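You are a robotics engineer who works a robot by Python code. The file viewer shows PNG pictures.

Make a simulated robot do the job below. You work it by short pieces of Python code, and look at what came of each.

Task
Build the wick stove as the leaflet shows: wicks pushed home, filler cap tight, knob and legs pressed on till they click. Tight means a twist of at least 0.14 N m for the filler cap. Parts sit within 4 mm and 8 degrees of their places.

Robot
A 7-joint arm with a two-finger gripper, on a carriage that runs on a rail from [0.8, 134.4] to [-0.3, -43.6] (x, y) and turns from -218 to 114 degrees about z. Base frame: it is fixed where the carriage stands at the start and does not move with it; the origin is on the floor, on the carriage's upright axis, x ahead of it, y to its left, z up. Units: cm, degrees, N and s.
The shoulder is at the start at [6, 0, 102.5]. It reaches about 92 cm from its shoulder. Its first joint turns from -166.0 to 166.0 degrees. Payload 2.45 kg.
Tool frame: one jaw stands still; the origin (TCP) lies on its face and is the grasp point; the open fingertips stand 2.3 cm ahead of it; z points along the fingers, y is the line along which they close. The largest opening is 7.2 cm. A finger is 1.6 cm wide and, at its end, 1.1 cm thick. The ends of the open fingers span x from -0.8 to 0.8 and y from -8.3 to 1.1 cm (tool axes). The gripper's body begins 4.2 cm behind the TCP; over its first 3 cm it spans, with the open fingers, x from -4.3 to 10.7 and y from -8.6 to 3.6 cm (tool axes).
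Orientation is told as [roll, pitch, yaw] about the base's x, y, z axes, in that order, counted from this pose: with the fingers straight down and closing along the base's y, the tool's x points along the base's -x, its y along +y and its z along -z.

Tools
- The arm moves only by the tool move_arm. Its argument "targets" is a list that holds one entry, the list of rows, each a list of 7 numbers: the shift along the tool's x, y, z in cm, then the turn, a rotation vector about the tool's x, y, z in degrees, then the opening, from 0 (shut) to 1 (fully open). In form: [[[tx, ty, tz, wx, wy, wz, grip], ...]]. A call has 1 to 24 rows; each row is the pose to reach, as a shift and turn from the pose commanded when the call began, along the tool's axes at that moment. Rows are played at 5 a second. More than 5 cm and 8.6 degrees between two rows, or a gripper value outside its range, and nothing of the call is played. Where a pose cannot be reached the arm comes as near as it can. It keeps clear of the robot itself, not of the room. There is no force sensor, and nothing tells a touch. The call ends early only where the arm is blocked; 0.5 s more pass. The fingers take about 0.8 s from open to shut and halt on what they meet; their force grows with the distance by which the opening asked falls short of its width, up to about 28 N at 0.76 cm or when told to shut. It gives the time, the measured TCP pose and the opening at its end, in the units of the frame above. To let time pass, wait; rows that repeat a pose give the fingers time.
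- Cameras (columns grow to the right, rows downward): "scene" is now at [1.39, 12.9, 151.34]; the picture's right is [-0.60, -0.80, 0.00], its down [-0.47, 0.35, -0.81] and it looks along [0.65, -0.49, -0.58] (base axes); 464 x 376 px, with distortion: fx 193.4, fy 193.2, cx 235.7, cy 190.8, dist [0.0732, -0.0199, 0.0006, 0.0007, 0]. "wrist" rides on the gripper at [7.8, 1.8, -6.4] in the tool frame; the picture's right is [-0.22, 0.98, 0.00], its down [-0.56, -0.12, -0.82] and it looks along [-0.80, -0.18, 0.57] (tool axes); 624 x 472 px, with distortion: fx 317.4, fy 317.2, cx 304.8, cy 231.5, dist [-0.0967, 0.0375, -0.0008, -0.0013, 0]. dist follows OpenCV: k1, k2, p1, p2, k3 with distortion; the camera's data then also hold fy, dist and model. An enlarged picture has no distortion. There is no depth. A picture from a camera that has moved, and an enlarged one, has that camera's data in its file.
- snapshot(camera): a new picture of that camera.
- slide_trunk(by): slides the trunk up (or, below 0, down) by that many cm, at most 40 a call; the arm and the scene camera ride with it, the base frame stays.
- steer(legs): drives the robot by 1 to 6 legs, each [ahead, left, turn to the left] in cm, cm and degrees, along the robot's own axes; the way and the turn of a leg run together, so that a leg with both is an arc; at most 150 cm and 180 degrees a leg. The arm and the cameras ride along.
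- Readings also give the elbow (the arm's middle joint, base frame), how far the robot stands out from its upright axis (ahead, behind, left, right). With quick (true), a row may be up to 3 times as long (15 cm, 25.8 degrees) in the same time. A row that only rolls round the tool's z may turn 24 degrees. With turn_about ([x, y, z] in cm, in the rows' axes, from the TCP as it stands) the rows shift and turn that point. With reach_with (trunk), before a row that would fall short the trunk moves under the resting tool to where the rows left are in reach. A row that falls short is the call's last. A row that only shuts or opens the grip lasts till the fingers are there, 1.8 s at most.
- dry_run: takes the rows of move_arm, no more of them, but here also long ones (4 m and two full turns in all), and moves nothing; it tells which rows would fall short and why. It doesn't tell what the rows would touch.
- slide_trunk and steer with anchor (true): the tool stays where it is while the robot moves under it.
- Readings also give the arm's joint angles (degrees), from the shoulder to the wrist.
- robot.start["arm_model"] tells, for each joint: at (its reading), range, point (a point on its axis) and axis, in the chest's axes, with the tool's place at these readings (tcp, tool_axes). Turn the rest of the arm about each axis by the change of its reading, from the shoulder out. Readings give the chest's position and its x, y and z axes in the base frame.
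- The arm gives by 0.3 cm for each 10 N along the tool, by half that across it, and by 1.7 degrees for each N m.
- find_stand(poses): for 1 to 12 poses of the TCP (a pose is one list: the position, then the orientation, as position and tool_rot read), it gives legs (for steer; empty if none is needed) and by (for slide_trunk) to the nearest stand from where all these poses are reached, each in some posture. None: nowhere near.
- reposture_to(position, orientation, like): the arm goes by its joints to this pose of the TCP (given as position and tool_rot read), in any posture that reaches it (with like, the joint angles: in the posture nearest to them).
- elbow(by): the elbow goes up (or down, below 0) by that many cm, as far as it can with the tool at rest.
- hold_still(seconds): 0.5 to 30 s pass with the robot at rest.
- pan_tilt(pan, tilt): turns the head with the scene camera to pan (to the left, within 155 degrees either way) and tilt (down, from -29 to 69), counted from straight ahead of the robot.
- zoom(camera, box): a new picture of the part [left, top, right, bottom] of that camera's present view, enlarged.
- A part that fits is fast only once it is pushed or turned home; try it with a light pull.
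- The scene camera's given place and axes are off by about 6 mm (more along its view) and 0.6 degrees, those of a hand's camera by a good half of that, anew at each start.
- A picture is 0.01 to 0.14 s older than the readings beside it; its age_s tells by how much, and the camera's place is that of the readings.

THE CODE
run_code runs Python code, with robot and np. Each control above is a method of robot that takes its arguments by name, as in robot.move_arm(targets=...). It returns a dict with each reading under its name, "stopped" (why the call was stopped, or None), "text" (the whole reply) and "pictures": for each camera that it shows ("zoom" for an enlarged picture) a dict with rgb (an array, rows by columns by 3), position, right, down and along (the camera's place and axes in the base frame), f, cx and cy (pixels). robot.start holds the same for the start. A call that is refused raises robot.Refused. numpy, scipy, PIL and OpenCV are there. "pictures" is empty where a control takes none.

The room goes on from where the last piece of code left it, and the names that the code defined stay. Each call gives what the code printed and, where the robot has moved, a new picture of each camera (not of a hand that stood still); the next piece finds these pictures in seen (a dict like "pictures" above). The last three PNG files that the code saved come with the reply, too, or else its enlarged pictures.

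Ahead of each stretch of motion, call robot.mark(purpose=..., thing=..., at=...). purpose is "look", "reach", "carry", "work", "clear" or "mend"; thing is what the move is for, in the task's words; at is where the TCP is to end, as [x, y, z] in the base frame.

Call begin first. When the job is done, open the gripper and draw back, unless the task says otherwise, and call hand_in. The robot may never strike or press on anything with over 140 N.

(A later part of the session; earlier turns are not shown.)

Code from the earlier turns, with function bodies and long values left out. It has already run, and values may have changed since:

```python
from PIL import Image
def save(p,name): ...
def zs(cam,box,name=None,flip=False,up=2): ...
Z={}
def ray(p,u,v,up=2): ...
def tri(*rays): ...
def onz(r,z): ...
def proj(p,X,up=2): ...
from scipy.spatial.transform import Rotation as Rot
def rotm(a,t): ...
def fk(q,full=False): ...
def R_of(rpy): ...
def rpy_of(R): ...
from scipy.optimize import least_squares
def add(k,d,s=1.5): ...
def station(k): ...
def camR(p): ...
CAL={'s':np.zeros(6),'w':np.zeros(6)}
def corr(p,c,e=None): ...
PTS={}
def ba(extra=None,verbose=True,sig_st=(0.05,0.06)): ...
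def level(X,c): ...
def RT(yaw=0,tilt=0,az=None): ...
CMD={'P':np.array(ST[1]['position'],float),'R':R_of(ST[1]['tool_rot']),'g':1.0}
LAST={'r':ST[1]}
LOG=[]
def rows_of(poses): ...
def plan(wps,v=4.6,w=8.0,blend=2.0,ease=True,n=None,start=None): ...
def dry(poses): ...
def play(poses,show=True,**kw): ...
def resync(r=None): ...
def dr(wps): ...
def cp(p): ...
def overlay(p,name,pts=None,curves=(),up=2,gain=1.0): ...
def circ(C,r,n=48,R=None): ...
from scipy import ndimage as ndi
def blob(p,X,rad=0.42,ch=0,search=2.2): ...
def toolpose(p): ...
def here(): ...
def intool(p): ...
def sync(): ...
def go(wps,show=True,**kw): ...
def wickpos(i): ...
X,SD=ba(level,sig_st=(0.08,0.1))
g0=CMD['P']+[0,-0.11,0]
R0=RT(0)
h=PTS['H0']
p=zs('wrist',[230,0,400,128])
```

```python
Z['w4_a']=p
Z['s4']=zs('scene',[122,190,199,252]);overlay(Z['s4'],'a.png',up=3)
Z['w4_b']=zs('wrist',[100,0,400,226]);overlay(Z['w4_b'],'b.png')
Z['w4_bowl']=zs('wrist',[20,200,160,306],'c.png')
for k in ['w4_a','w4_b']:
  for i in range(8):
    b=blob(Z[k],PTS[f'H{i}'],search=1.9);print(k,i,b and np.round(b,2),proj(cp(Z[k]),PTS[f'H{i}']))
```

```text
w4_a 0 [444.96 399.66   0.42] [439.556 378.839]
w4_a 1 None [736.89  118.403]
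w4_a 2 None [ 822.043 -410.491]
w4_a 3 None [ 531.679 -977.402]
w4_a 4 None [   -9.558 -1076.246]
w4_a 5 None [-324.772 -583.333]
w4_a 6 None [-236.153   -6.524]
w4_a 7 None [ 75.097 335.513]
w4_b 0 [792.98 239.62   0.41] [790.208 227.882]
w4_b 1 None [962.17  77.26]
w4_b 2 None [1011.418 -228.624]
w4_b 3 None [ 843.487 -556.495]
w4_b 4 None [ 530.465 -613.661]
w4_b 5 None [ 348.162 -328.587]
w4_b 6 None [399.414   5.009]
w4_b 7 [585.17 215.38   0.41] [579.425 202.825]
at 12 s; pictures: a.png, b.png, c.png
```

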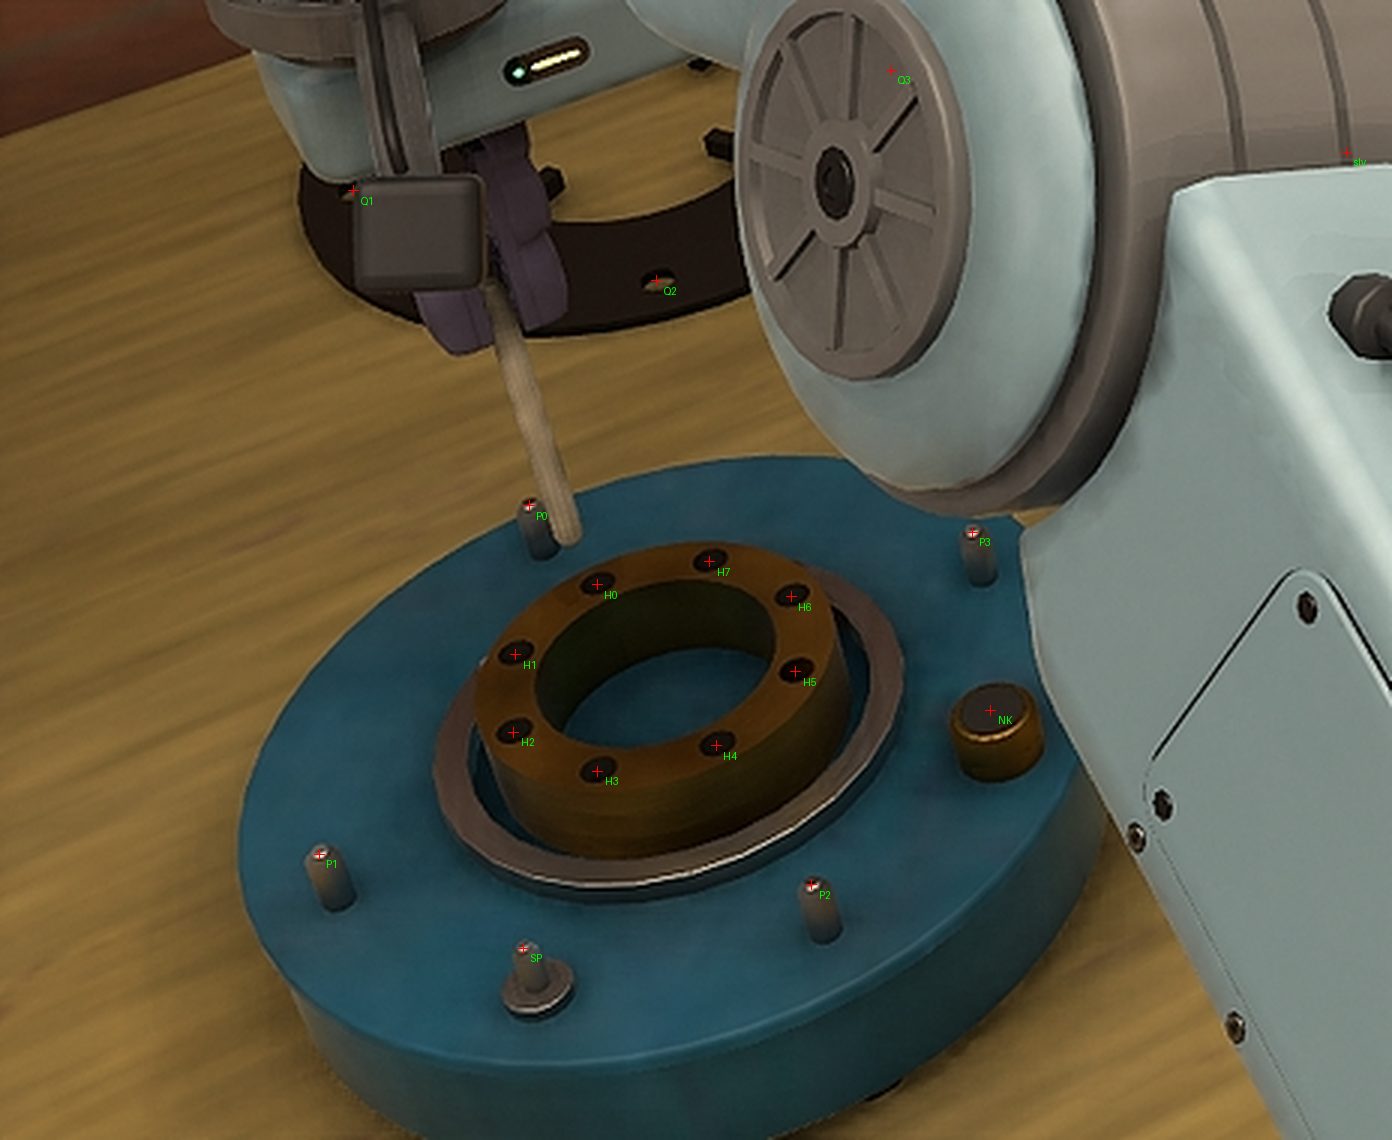

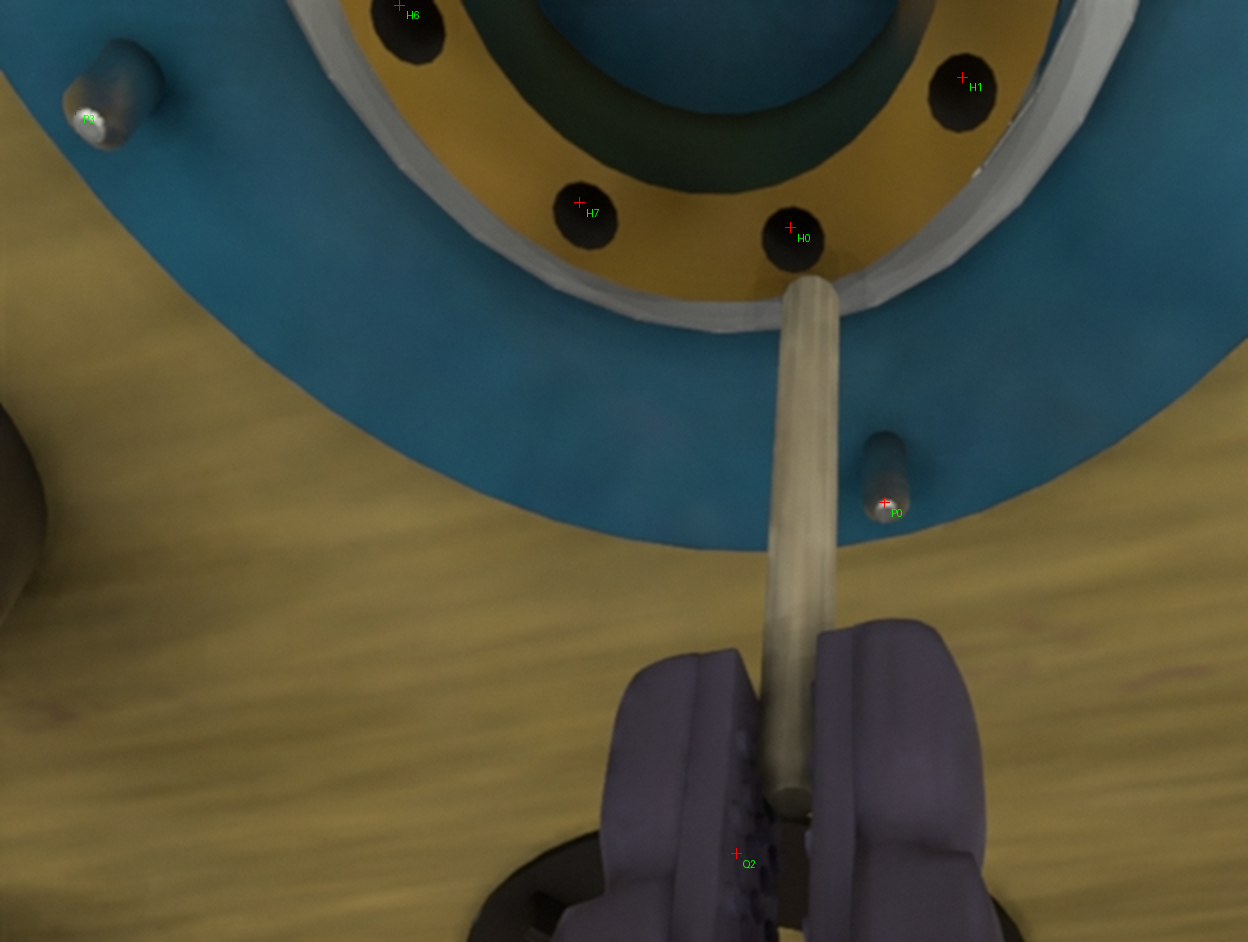

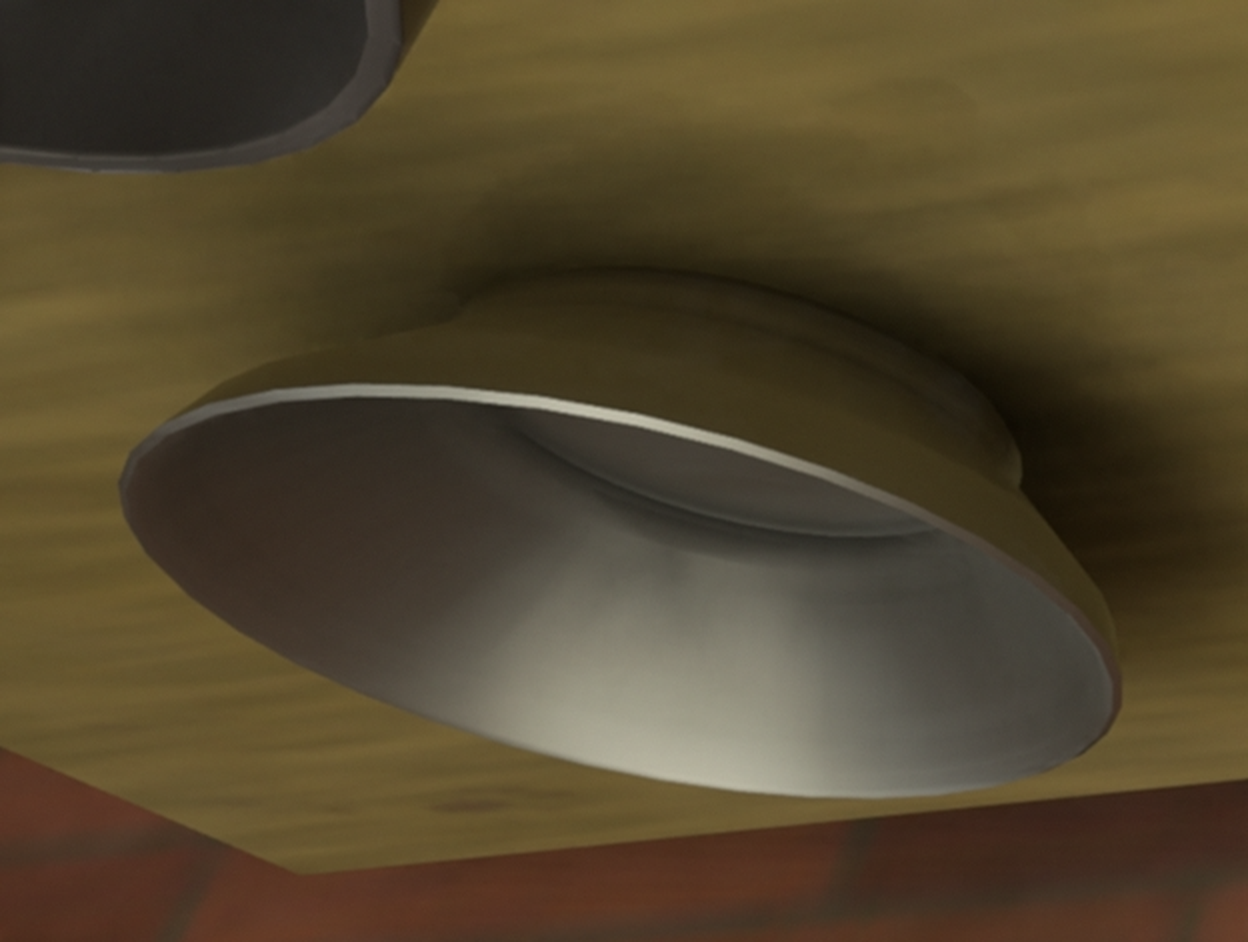

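```python
add('w4_a',dict(H0=(445,399.7),H1=(738,145),H7=(86,358),P0=(605,867)),2)
add('w4_b',dict(H6=(408,22),P3=(89,126)),3)
X,SD=ba(level,sig_st=(0.06,0.08),verbose=False)
def pnp(p,obs,sig=(0.07,0.08)):
    """refine a picture's pose on known points; obs {name or xyz tuple:(u,v)}; returns station error"""
    c=CAL['w' if p['rgb'].shape[1]>500 else 's'];Xs=np.array([PTS[n] if isinstance(n,str) else n for n in obs]);uv=np.array(list(obs.values()),float)
    f=lambda e:np.r_[((proj(corr(p,c,e),Xs)-uv)/1.5).ravel(),e[:3]/sig[0],e[3:]/sig[1]]
    s=least_squares(f,np.zeros(6),loss='soft_l1');return s.x
e=pnp(Z['w4_a'],dict(H0=(445,399.7),H1=(738,145),H7=(86,358),P0=(605,867)));print(e,CAL)
qw=corr(Z['w4_a'],CAL['w'],e);qs=cp(Z['s4'])
tip,res=tri(ray(qw,475,491),ray(qs,569.5,540,3));print(tip,res,PTS['H0'])
qb=corr(Z['w4_b'],CAL['w'],e);P,R=toolpose(Z['w4_a']);P=P+e[:3];print('tool',P,rpy_of(R))
T=intool(Z['w4_b']);o,d=ray(T,790,801);print('top',[o+d*(x-o[0])/d[0] for x in (-0.1,0,0.1)])
T=intool(Z['w4_a']);o,d=ray(T,475,491);print('tip',[o+d*(x-o[0])/d[0] for x in (-0.1,0,0.1)])
print(R.T@(tip-P))
```

```text
[-0.1    0.003  0.026  0.001  0.018 -0.014] {'s': array([ 0.427, -0.146, -0.483, -0.274,  0.419, -0.541]), 'w': array([ 0.072, -0.015,  0.143,  0.018, -0.096,  0.042])}
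[ 75.459 -41.271  87.445] 0.013752387439714471 [ 75.672 -41.607  85.508]
tool [ 75.606 -40.962  96.736] [ 0.275 -0.136  0.028]
top [array([-0.1  , -0.452,  1.131]), array([ 0.   , -0.422,  1.036]), array([ 0.1  , -0.392,  0.941])]
tip [array([-0.1  , -0.443,  9.834]), array([ 0.   , -0.414,  9.626]), array([ 0.1  , -0.384,  9.419])]
[ 0.169 -0.353  9.289]
at 12 s; pictures: none, as the robot has not moved
```

```python
TIP=np.array([0.1,-0.38,9.42])
d=PTS['H0']+[0,0,0.25]-(P+R@TIP);print(d)
P,R=go([(CMD['P']+d,)],n=3)
Z['w5_a']=zs('wrist',[230,0,400,128]);overlay(Z['w5_a'],'a.png',gain=1.5)
Z['s5']=zs('scene',[122,190,199,252]);overlay(Z['s5'],'d.png',up=6,gain=1.3);Image.open('d.png').crop((900,900,1600,1400)).save('b.png')
```

```text
[ 0.143 -0.31  -1.556]
t 13.2 P [ 75.82 -41.41  95.18] err [0.09 0.09 0.05] rot err [ 0.18 -0.05 -0.09] w 0.67 q [6.2, 64.4, 27.3, 41.7, -52.6, 92.9, -16.4] trunk 102.5
at 13 s; pictures: scene, wrist, a.png, b.png
```

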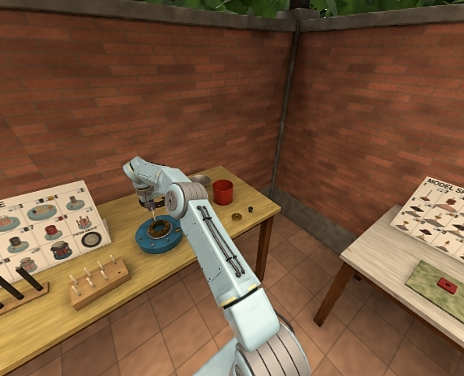

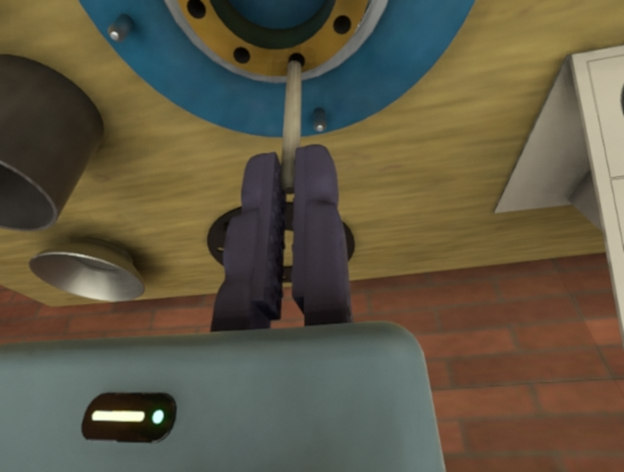

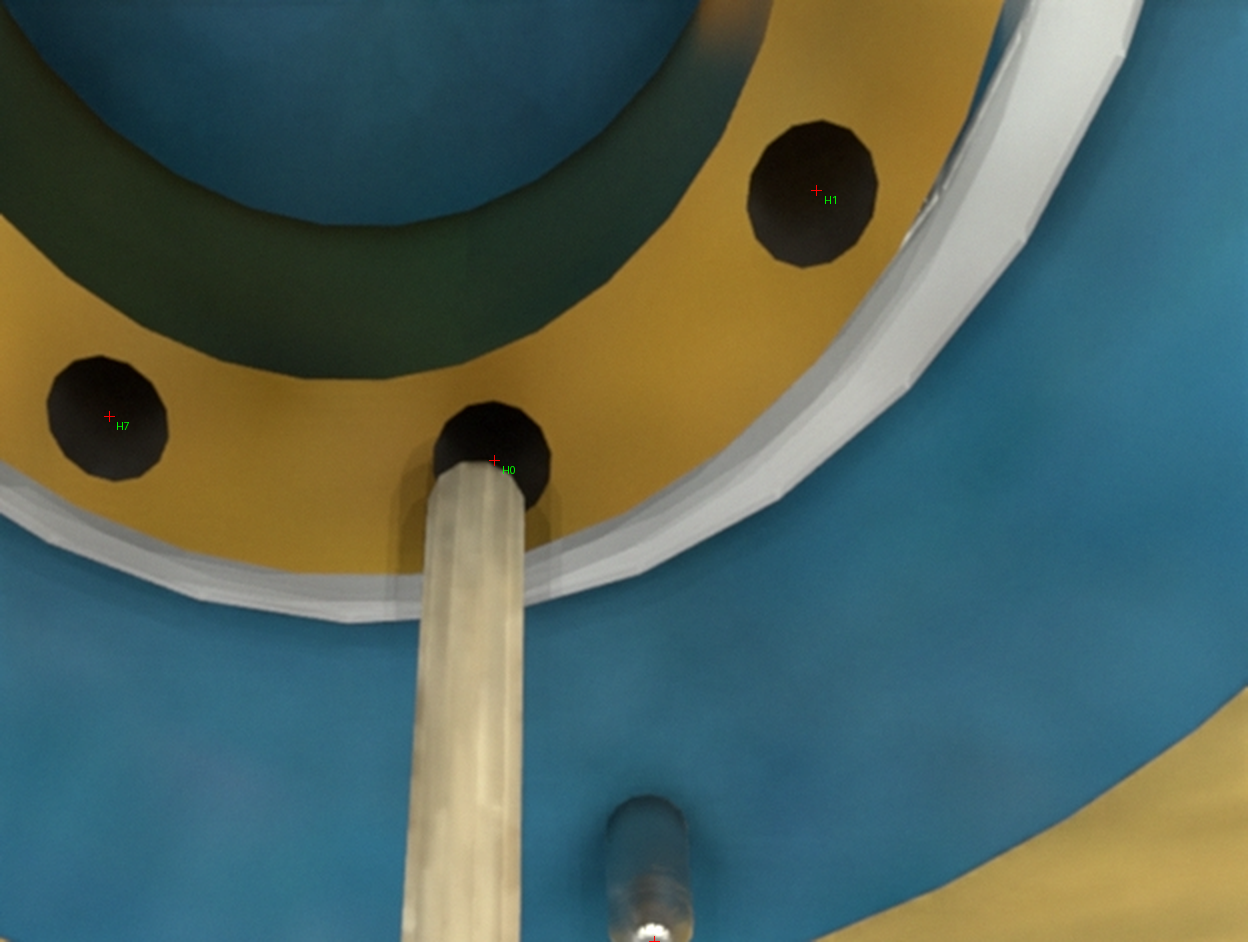

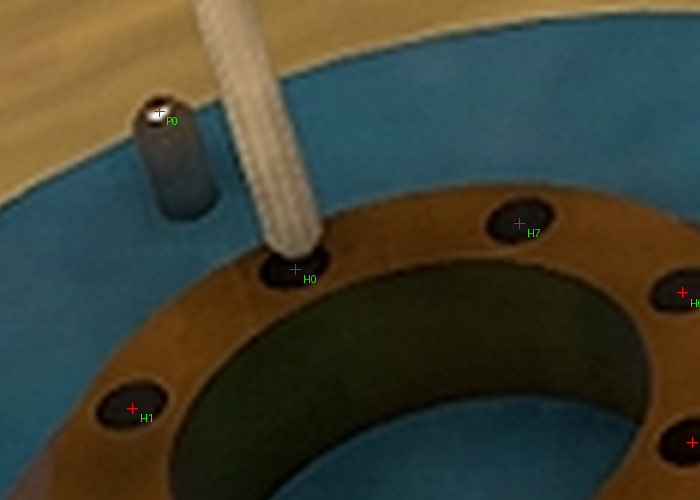

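```python
e=pnp(Z['w5_a'],dict(H0=(492,461),H1=(812.5,193.5),H7=(108,418)));qw=corr(Z['w5_a'],CAL['w'],e)
tip,res=tri(ray(qw,475,491),ray(cp(Z['s5']),1196.5,1149,6));P=P+e[:3];print(tip-PTS['H0'],res,R.T@(tip-P),e)
d=PTS['H0']-tip;d[2]=0;print(d)
robot.mark(purpose='work',thing='wick',at=[75.7,-41.3,88.0])
c=CMD['P']+d*np.array([0.7,0.8,0])
zz=PTS['H0'][2]+2.27+0.5-(P[2]-CMD['P'][2])
play([(c+[0,0,-0.1],R0,0),(c+[0,0,-0.5],R0,0),(c+[0,0,-1.1],R0,0),(c+[0,0,-2],R0,0)])
Z['w6_a']=zs('wrist',[230,0,400,128]);overlay(Z['w6_a'],'a.png',gain=1.5)
```

```text
[ 0.041 -0.112  0.277] 0.021967481583111577 [ 0.096 -0.361  9.429] [-0.023  0.024  0.034  0.002  0.001  0.011]
[-0.041  0.112  0.   ]
t 14.4 pos [ 75.76 -41.26  93.36] err [0.052 0.149 0.226] rot err [ 0.2 -0.1  0.1] w 0.67 q [6.6, 65.2, 27.4, 43.7, -51.8, 89.6, -14.4] trunk 102.49
at 14 s; pictures: scene, wrist, a.png
```

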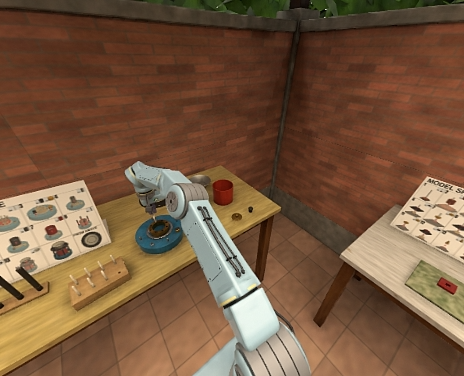

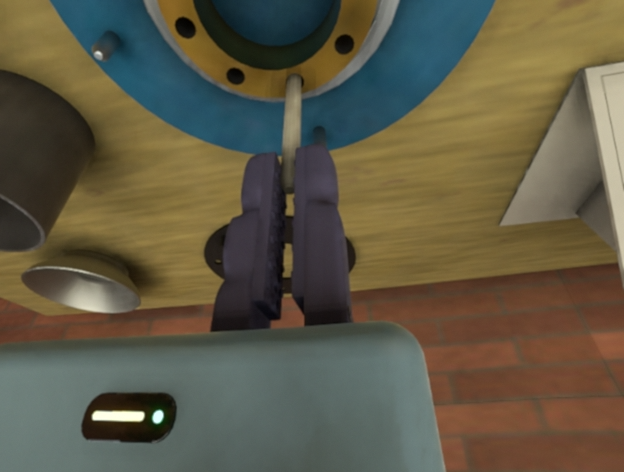

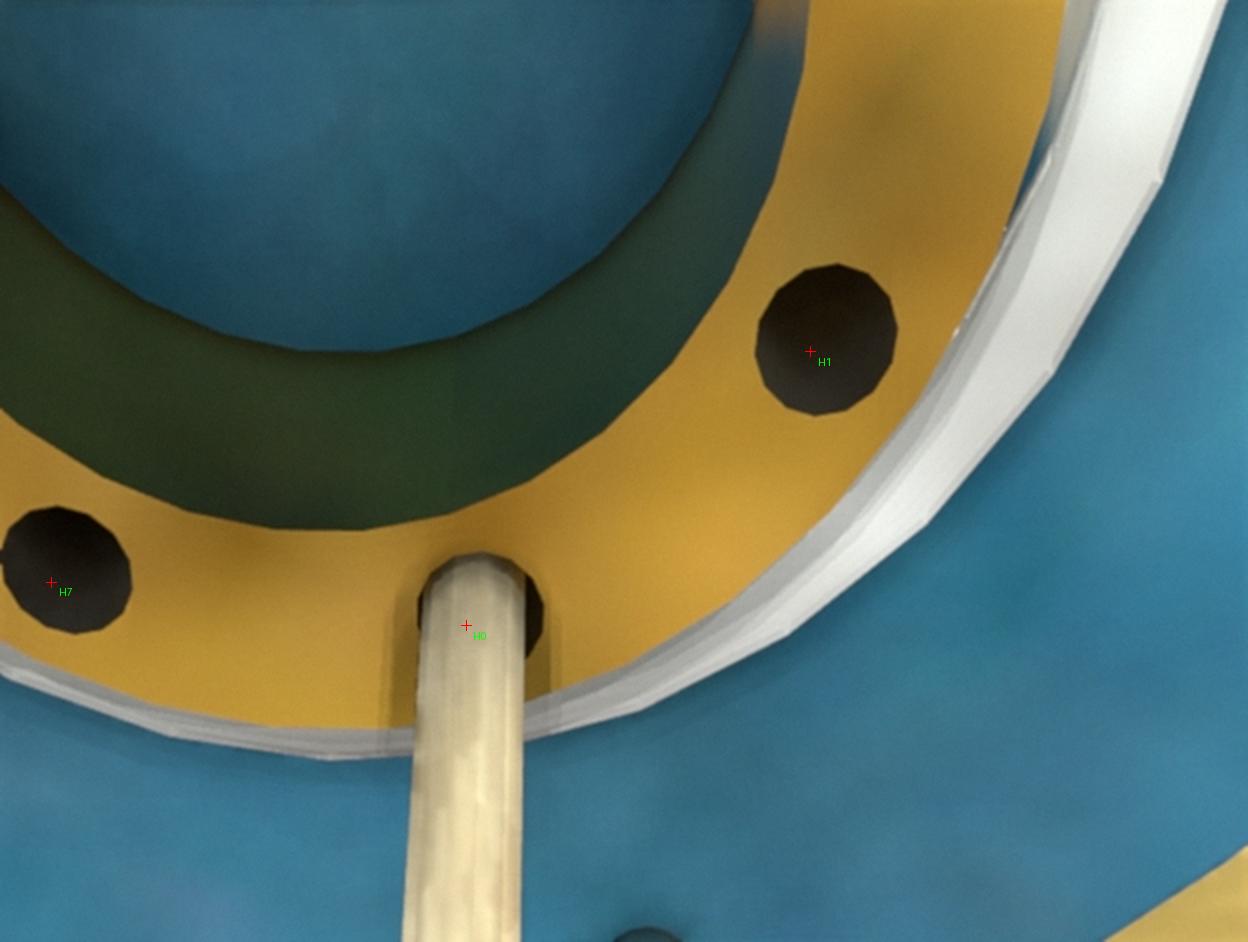

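```python
c=CMD['P'].copy();end=np.array([c[0]-0.06,c[1]+0.08,87.8])
P,R=go([(end,)],v=1.2)
Z['w7_a']=zs('wrist',[200,60,400,211]);overlay(Z['w7_a'],'a.png',gain=1.3)
Z['s7']=zs('scene',[122,190,199,252]);overlay(Z['s7'],'b.png',up=3,gain=1.3)
print(CMD['P'],LAST['r']['position'])
```

```text
t 15.9 P [ 75.68 -41.1   88.26] err [0.03 0.23 0.46] rot err [ 0.06 -0.11 -0.13] w 0.67 q [7.6, 68.7, 29.8, 46.3, -53.4, 83.6, -9.8] trunk 102.55
[ 75.648 -41.329  87.8  ] [75.79, -41.09, 88.27]
at 16 s; pictures: scene, wrist, a.png, b.png
```

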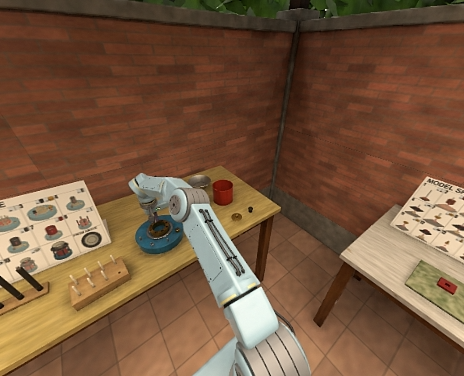

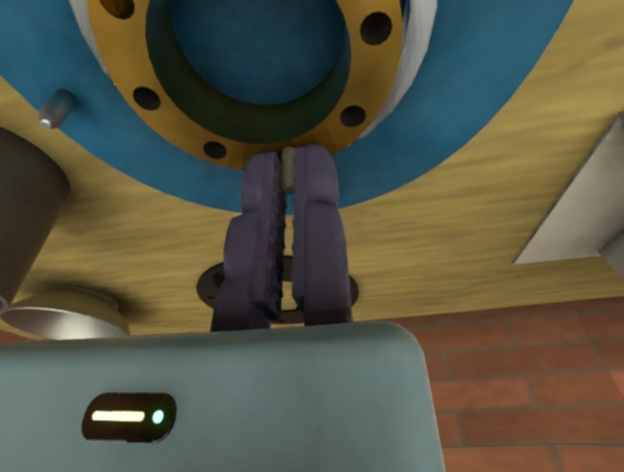

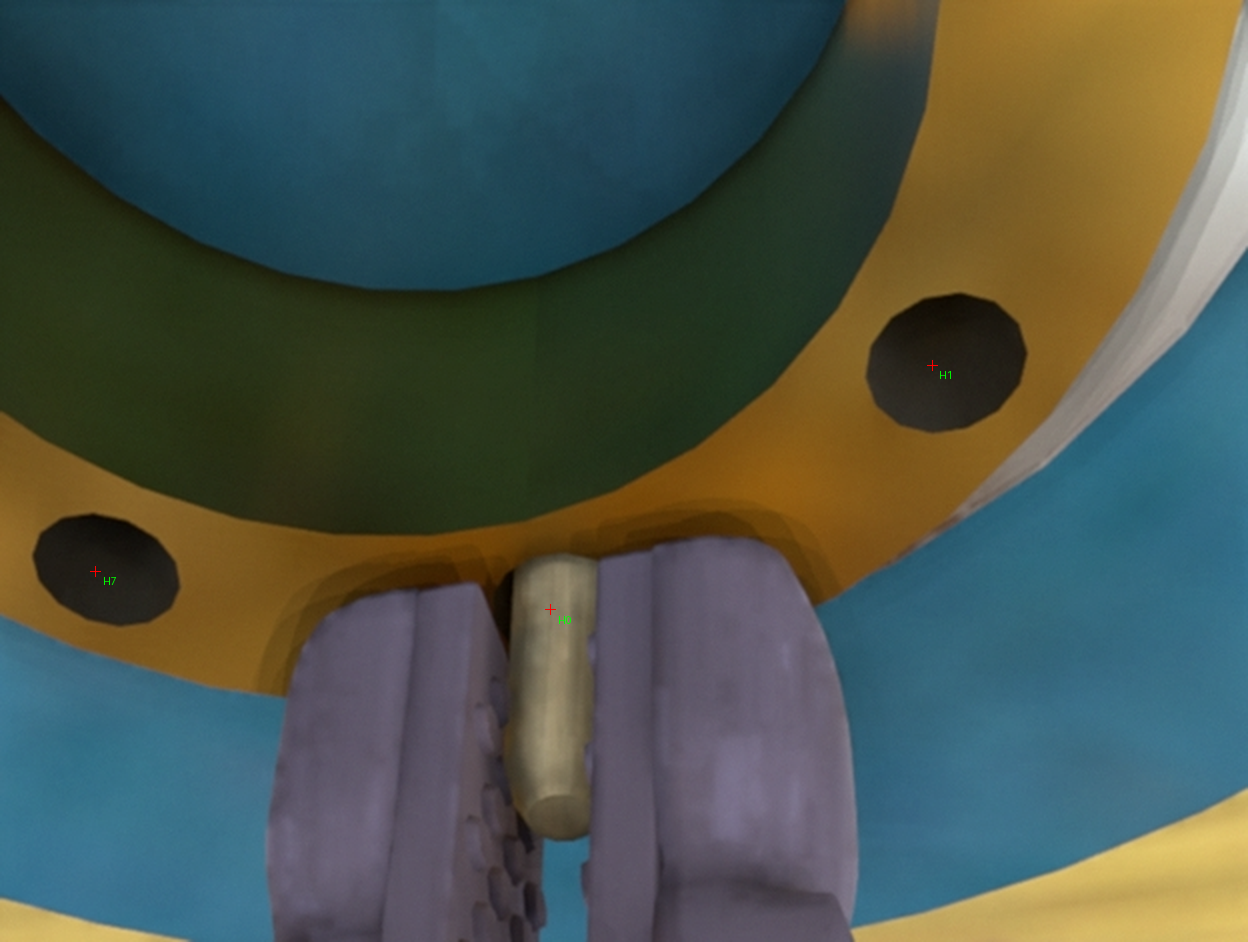

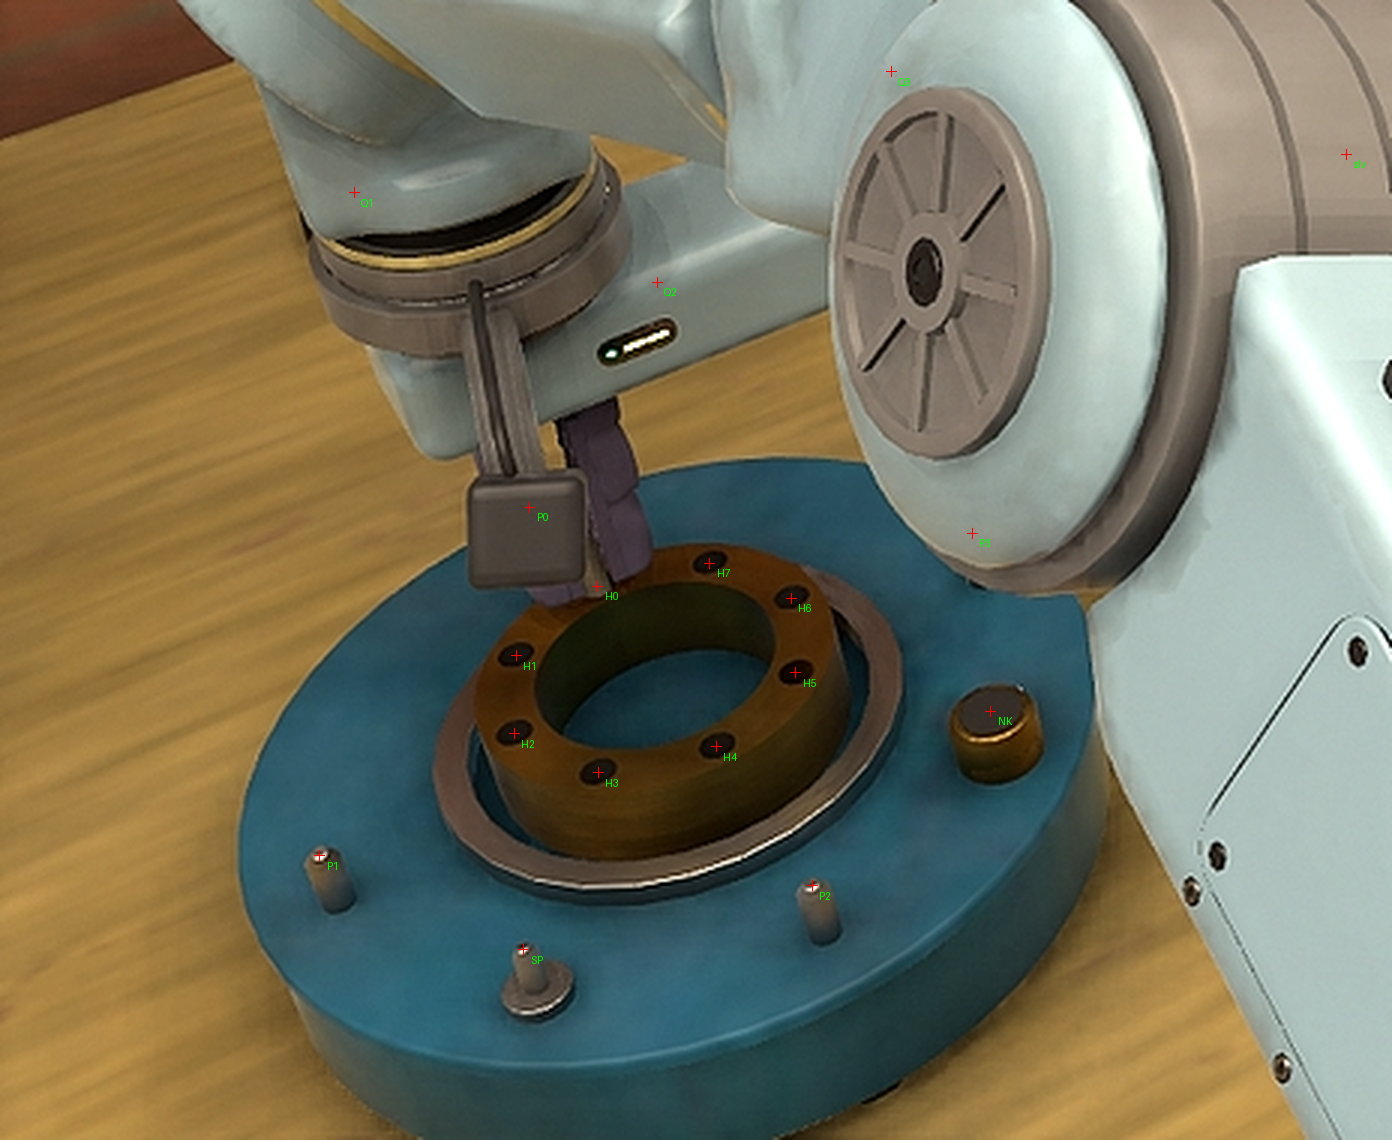

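```python
def wtop(p,uv):
    T=intool(p);o,d=ray(T,*uv);return o+d*(0-o[0])/d[0]
print(wtop(Z['w7_a'],(558,817)))
def true_pose(p,names=None):
    obs={}
    for i in (names or range(8)):
        if i in FILLED: continue
        b=blob(p,PTS[f'H{i}'],search=1.9)
        if b and abs(b[2]-0.413)<0.02: obs[f'H{i}']=b[:2]
    P,R=toolpose(p)
    if not obs: return P,R,obs
    e=pnp(p,obs);o=cp(p)['position'];Re=Rot.from_rotvec(np.radians(e[3:])).as_matrix()
    return o+e[:3]+Re@(P-o),Re@R,obs
FILLED={0}
p=zs('wrist',[90,0,420,249]);print(true_pose(p))
P,R=go([(CMD['P']+[0,-0.06,-0.4],)],n=2)
p=zs('wrist',[90,0,420,249]);print(true_pose(p))
Z['w8_a']=zs('wrist',[200,60,400,211]);overlay(Z['w8_a'],'a.png',gain=1.3)
```

```text
[ 0.    -0.413  1.026]
(array([ 75.691, -41.17 ,  88.257]), array([[-1.   ,  0.002,  0.002],
       [ 0.002,  1.   ,  0.001],
       [-0.002,  0.001, -1.   ]]), {'H1': (np.float64(987.1737702442392), np.float64(458.51779507823437)), 'H6': (np.float64(229.16064655051701), np.float64(384.4641689801056)), 'H7': (np.float64(487.7587548906489), np.float64(581.622613639676))})
t 16.5 P [ 75.86 -41.13  88.25] err [0.21 0.26 0.85] rot err [ 0.09  0.06 -0.15] w 0.67 q [7.5, 69.0, 29.7, 45.7, -53.4, 84.0, -10.2] trunk 102.47
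(array([ 75.745, -41.175,  88.243]), array([[-1.   ,  0.003, -0.001],
       [ 0.003,  1.   ,  0.001],
       [ 0.001,  0.001, -1.   ]]), {'H1': (np.float64(986.768141088806), np.float64(454.4213193940841)), 'H6': (np.float64(226.06251926820295), np.float64(380.6022738346835)), 'H7': (np.float64(486.0224043041261), np.float64(578.9449263343486))})
at 17 s; pictures: scene, wrist, a.png
```

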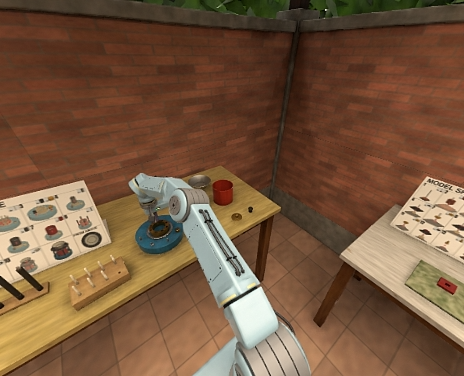

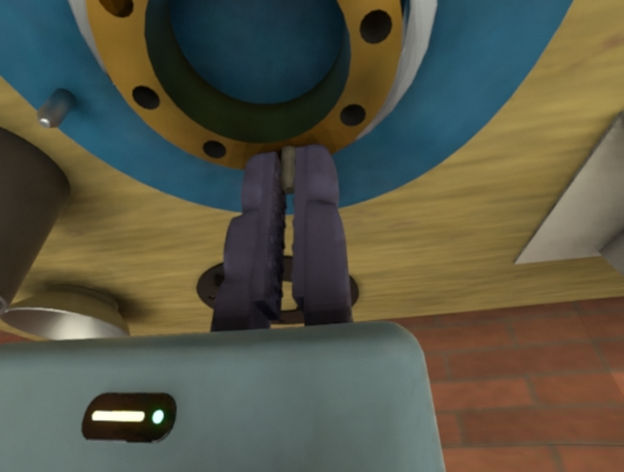

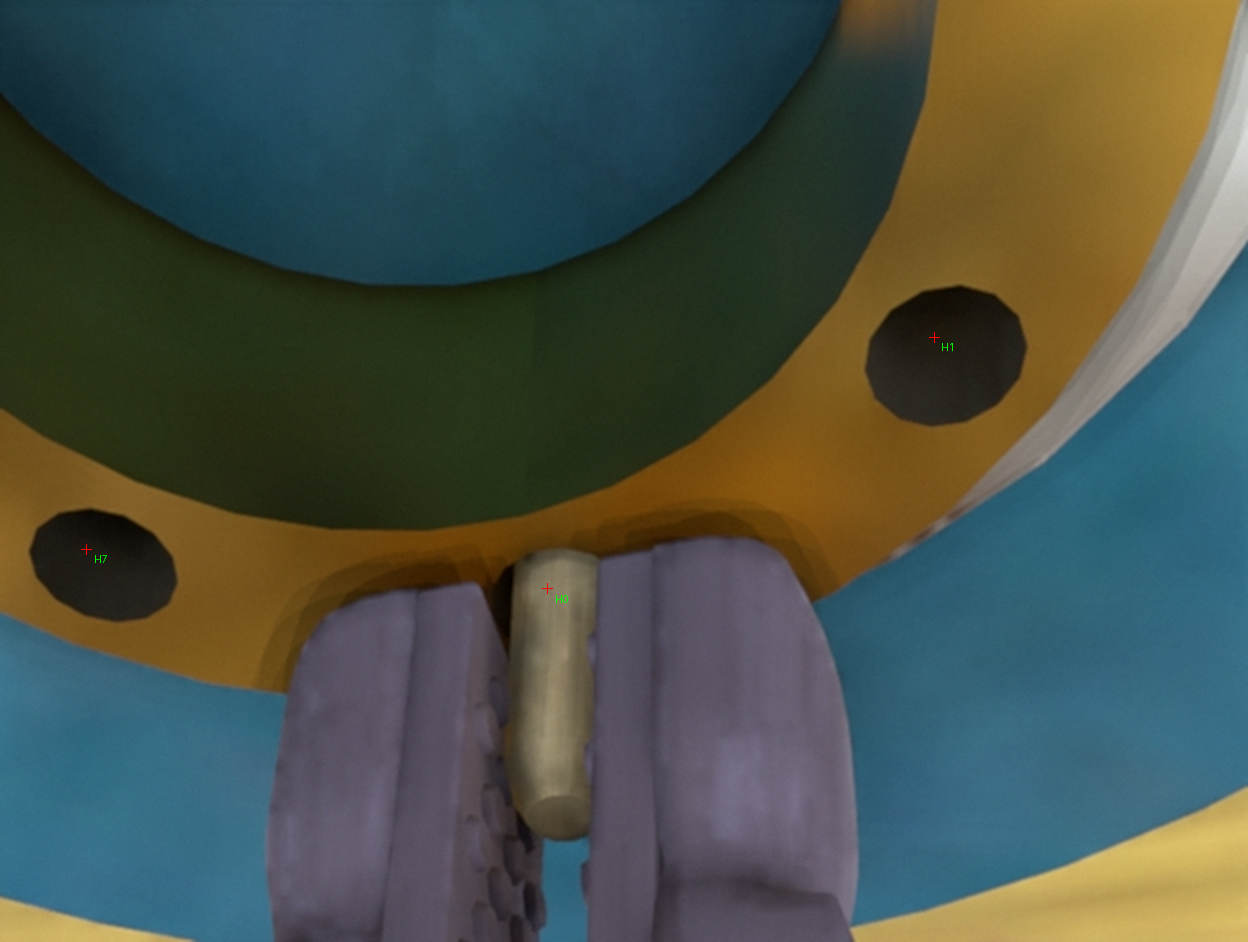

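```python
def samp(img,uv): return ndi.map_coordinates(img,[uv[...,1],uv[...,0]],order=1,mode='nearest')
def fit_edge(p,q,C,rad,img,sign=1,angs=None,span=0.25,fit_r=False,iters=3,mask=None):
    """fit a level circle (xy) to a radial intensity step; sign=+1: brighter outside"""
    C=np.array(C,float);angs=np.radians(np.arange(0,360,6) if angs is None else angs);dr_=np.linspace(-span,span,61)
    for it in range(iters):
        U=np.stack([np.cos(angs),np.sin(angs),0*angs],1)
        Xs=C+U[:,None,:]*(rad+dr_)[None,:,None];uv=proj(q,Xs,1);pr=samp(img,uv)
        g=sign*ndi.gaussian_filter1d(pr,1.5,axis=1,order=1);j=g[:,3:-3].argmax(1)+3;st=g[np.arange(len(j)),j]
        H,W=img.shape;ok=(uv[...,0].min(1)>0)&(uv[...,0].max(1)<W-1)&(uv[...,1].min(1)>0)&(uv[...,1].max(1)<H-1)
        ok&=st>0.3*np.percentile(st[ok],75)
        if mask is not None: ok&=mask(uv[np.arange(len(j)),j])
        E=Xs[np.arange(len(j)),j][ok][:,:2]
        f=lambda x:np.linalg.norm(E-x[:2],axis=1)-(x[2] if fit_r else rad)
        s=least_squares(f,np.r_[C[:2],rad][:3 if fit_r else 2],loss='cauchy',f_scale=0.02);C[:2]=s.x[:2]
        if fit_r: rad=s.x[2]
    return C,rad,float(np.median(abs(s.fun))),int(ok.sum())
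def wick_tip(p):
    """tip face centre (2x px) in zoom [230,0,400,128]"""
    a=ndi.gaussian_filter(p['rgb'].astype(float),(0.8,0.8,0));b=a[...,2]
    ref=np.median(b[250:275,228:246]);m=(b>0.62*ref)&(a[...,0]>b*1.12)
    m[:190]=0;m[275:]=0;m[:,:185]=0;m[:,290:]=0;m=ndi.binary_opening(m,iterations=3)
    lab,_=ndi.label(m);m=lab==lab[268,237]
    ys,xs=np.nonzero(m);y0=ys.min();xc=xs[(ys>=y0+8)&(ys<=y0+22)].mean()
    return (xc+0.5)*2-0.5,(y0)*2-0.5+29
def tip_vs_hole(p,i,tipz):
    u,v=wick_tip(p);o,d=ray(intool(p),u,v);t=o+d*(tipz-o[2])/d[2];P,R=toolpose(p);tw=P+R@t
    img=ndi.gaussian_filter(p['rgb'][...,0].astype(float)-p['rgb'][...,2],0.8)
    mask=lambda uv:~((abs(uv[:,0]-u/2)<29)&(uv[:,1]>v/2-19))
    C,_,res,n=fit_edge(p,cp(p),PTS[f'H{i}'],0.409,img,span=0.3,mask=mask)
    return t,C-tw,C,res,n,(u,v)
print(tip_vs_hole(Z['w5_a'],0,9.43))
def wick_top(p,guess):
    """bright end face of a standing wick near guess (tool frame); returns 2x px"""
    T=intool(p);c=proj(T,circ(guess,0.21),1);return c.mean(0)
print([np.round(l[2]-l[0],2) for l in LOG])
```

```text
(array([ 0.082, -0.377,  9.43 ]), array([-0.075,  0.134, -0.242]), array([ 75.675, -41.625,  85.508]), 0.005028480738356628, 36, (np.float64(476.53081664098613), np.float64(492.5)))
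[array([-0.07, -0.14,  0.2 ]), array([-0.04,  0.21,  0.08]), array([0.03, 0.16, 0.24]), array([0.01, 0.39, 0.22]), array([0.16, 0.11, 0.27]), array([0.05, 0.15, 0.23]), array([0.14, 0.24, 0.47]), array([0.19, 0.29, 0.87])]
at 17 s; pictures: none, as the robot has not moved
```

```python
CMD['P']=CMD['P']+[0.02,0.13,0.08];CMD['R']=Rot.from_rotvec(np.radians([0.15,-0.08,-0.05])).as_matrix()@CMD['R']
R0=RT(0);OP=0.2
def wickpos(i):
    b,t=PTS[f'B{i}'],PTS[f'T{i}'];return np.array([(b[0]+t[0])/2,(b[1]+t[1])/2,t[2]])
def release_rows():
    c=CMD['P'].copy();c[2]=88.2;R=CMD['R']
    return [(c,R,0.0),(c+[0,0.03,0],R,0.14),(c+[0,0.15,0.05],R,0.19)]
def next_wick(i,hi):
    w=wickpos(i);rel=release_rows();c=rel[-1][0]
    robot.mark(purpose='reach',thing='wick',at=[round(float(v),1) for v in w+[0,0.45,0.95]])
    pl=plan([(c+[0,0,3.0],R0,OP),((c+w)/2*[1,1,0]+[0,0,92.5],R0),(w+[0,0.6,4.0],R0),(w+[0,0.55,0.97],R0)],v=4,blend=1.0,start=rel[-1])
    r=play(rel+pl)
    p=zs('wrist',[220,90,390,218]);Z['cur']=p
    P,R=toolpose(p);print('tool',P,'wick in tool',R.T@(w-P))
    overlay(p,'a.png',gain=1.3,pts={k:v for k,v in PTS.items() if k[0] in 'BT'})
print(wickpos(4))
next_wick(4,1)
```

```text
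[ 66.189 -22.259  87.37 ]
t 19.7 pos [ 66.22 -21.55  88.27] err [ 0.031  0.159 -0.07 ] rot err [ 0.2 -0.  -0.1] w 1.4 q [-4.7, 59.6, 31.7, 69.7, -50.8, 69.4, 20.1] trunk 102.73
tool [ 66.35  -21.645  88.189] wick in tool [ 0.159 -0.615  0.818]
at 20 s; pictures: scene, wrist, a.png
```

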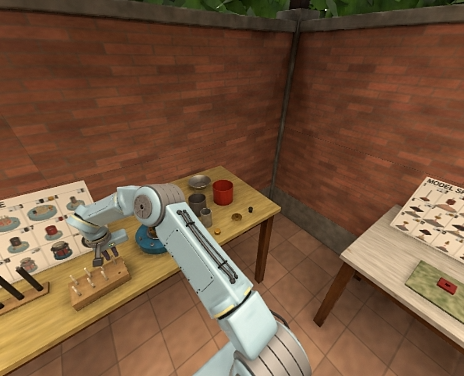

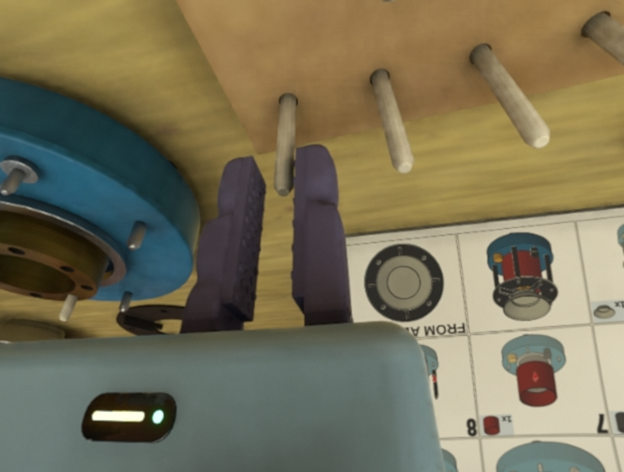

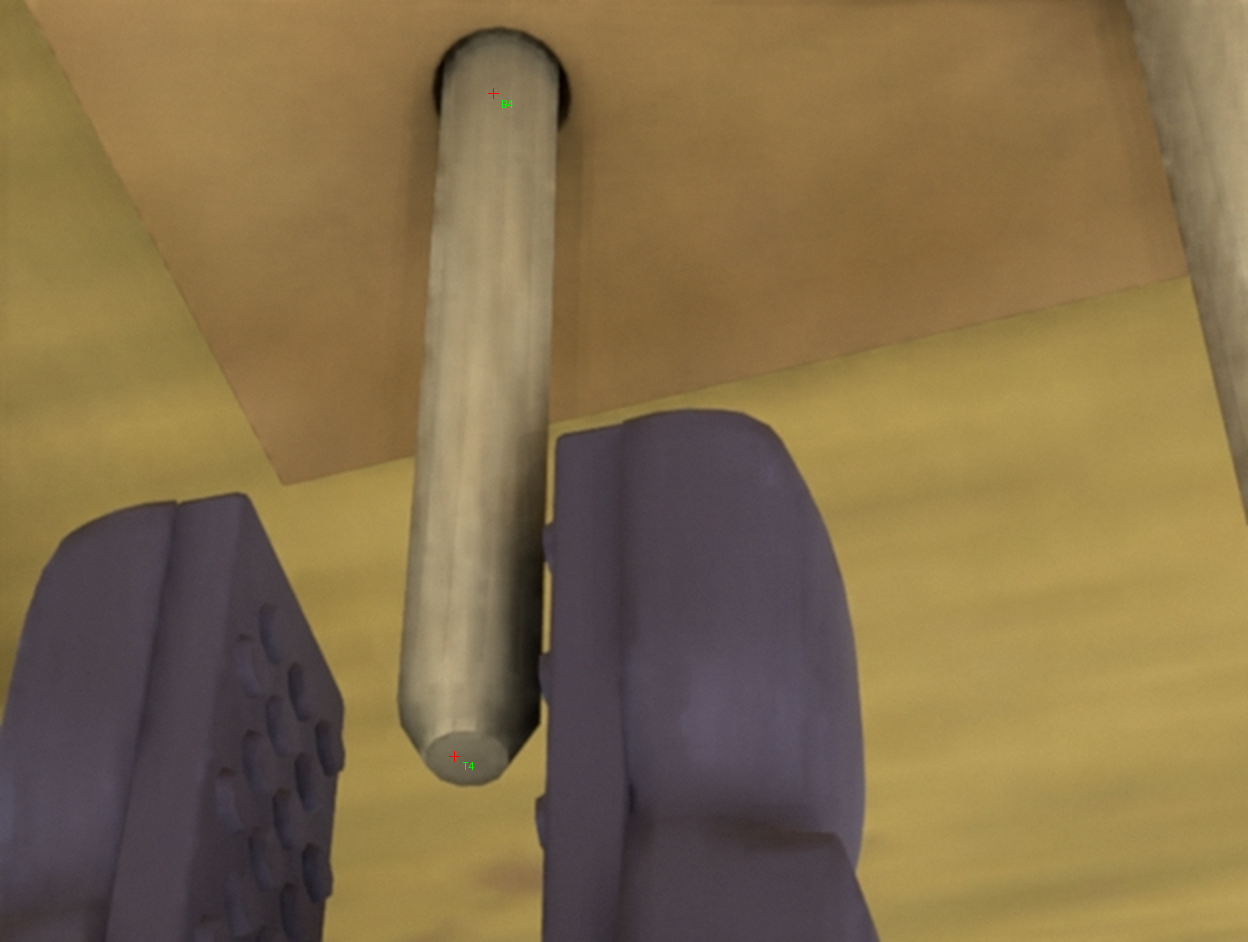

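```python
def locate_wick(top,hole):
    T=intool(Z['cur']);P,R=toolpose(Z['cur']);dn=R.T@[0,0,-5.36]
    o1,d1=ray(T,*top);o2,d2=ray(T,*hole);x,res=tri((o1,d1),(o2-dn,d2));return x,res
def carry(top,hole,i):
    x,res=locate_wick(top,hole);print('wick top in tool',x,res)
    assert abs(x[0])<0.35 and -0.9<x[1]<-0.3 and 0.6<x[2]<1.3
    h=PTS[f'H{i}'];tipz=x[2]+8.40
    g0=CMD['P']+[0,x[1]+0.41,0];c=CMD['P'].copy()
    end=np.r_[h[0]+x[0]+0.05,h[1]+0.36,h[2]+tipz+0.4]
    robot.mark(purpose='carry',thing='wick',at=[round(float(v),1) for v in end])
    hi=87.9+tipz
    rows=[(g0,R0,0.13),(g0,R0,0.0),(g0,R0,0.0)]
    u=end-g0;u[2]=0;L=np.linalg.norm(u);u/=L
    rows+=plan([(g0+[0,0,6.0],R0),(np.r_[(g0+u*3)[:2],hi+0.2],R0),(np.r_[(end-u*0.8)[:2],hi+0.3],R0),(end,R0)],v=4,blend=1.2,start=rows[-1])
    print(len(rows));r=play(rows)
    p=zs('wrist',[230,0,400,128]);Z['cur']=p;S.update(tipz=tipz,topz=x[2],x=x,i=i)
    t,d,C,res,n,uv=tip_vs_hole(p,i,tipz);S.update(t=t,d=d);print('tip',t,'to hole',d,'res',res,n,uv,'hole-pred',C-h)
    P,R=toolpose(p);overlay(p,'a.png',gain=1.5,curves=[circ(C,0.409,24),circ(P+R@t,0.21,12)])
S={}
carry((467,758),(502,94),1)
```

```text
wick top in tool [ 0.086 -0.582  0.885] 0.002645643641234832
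12
t 22.9 pos [ 74.76 -38.73  95.29] err [0.155 0.046 0.098] rot err [-0.2 -0.3 -0.1] w 0.68 q [5.5, 62.1, 28.4, 47.7, -52.1, 89.0, -10.8] trunk 102.45
tip [ 0.121 -0.347  9.285] to hole [-0.11   0.013 -0.442] res 0.00876351791071106 34 (np.float64(478.8813953488372), np.float64(496.5)) hole-pred [ 0.057 -0.013  0.   ]
at 23 s; pictures: scene, wrist, a.png
```

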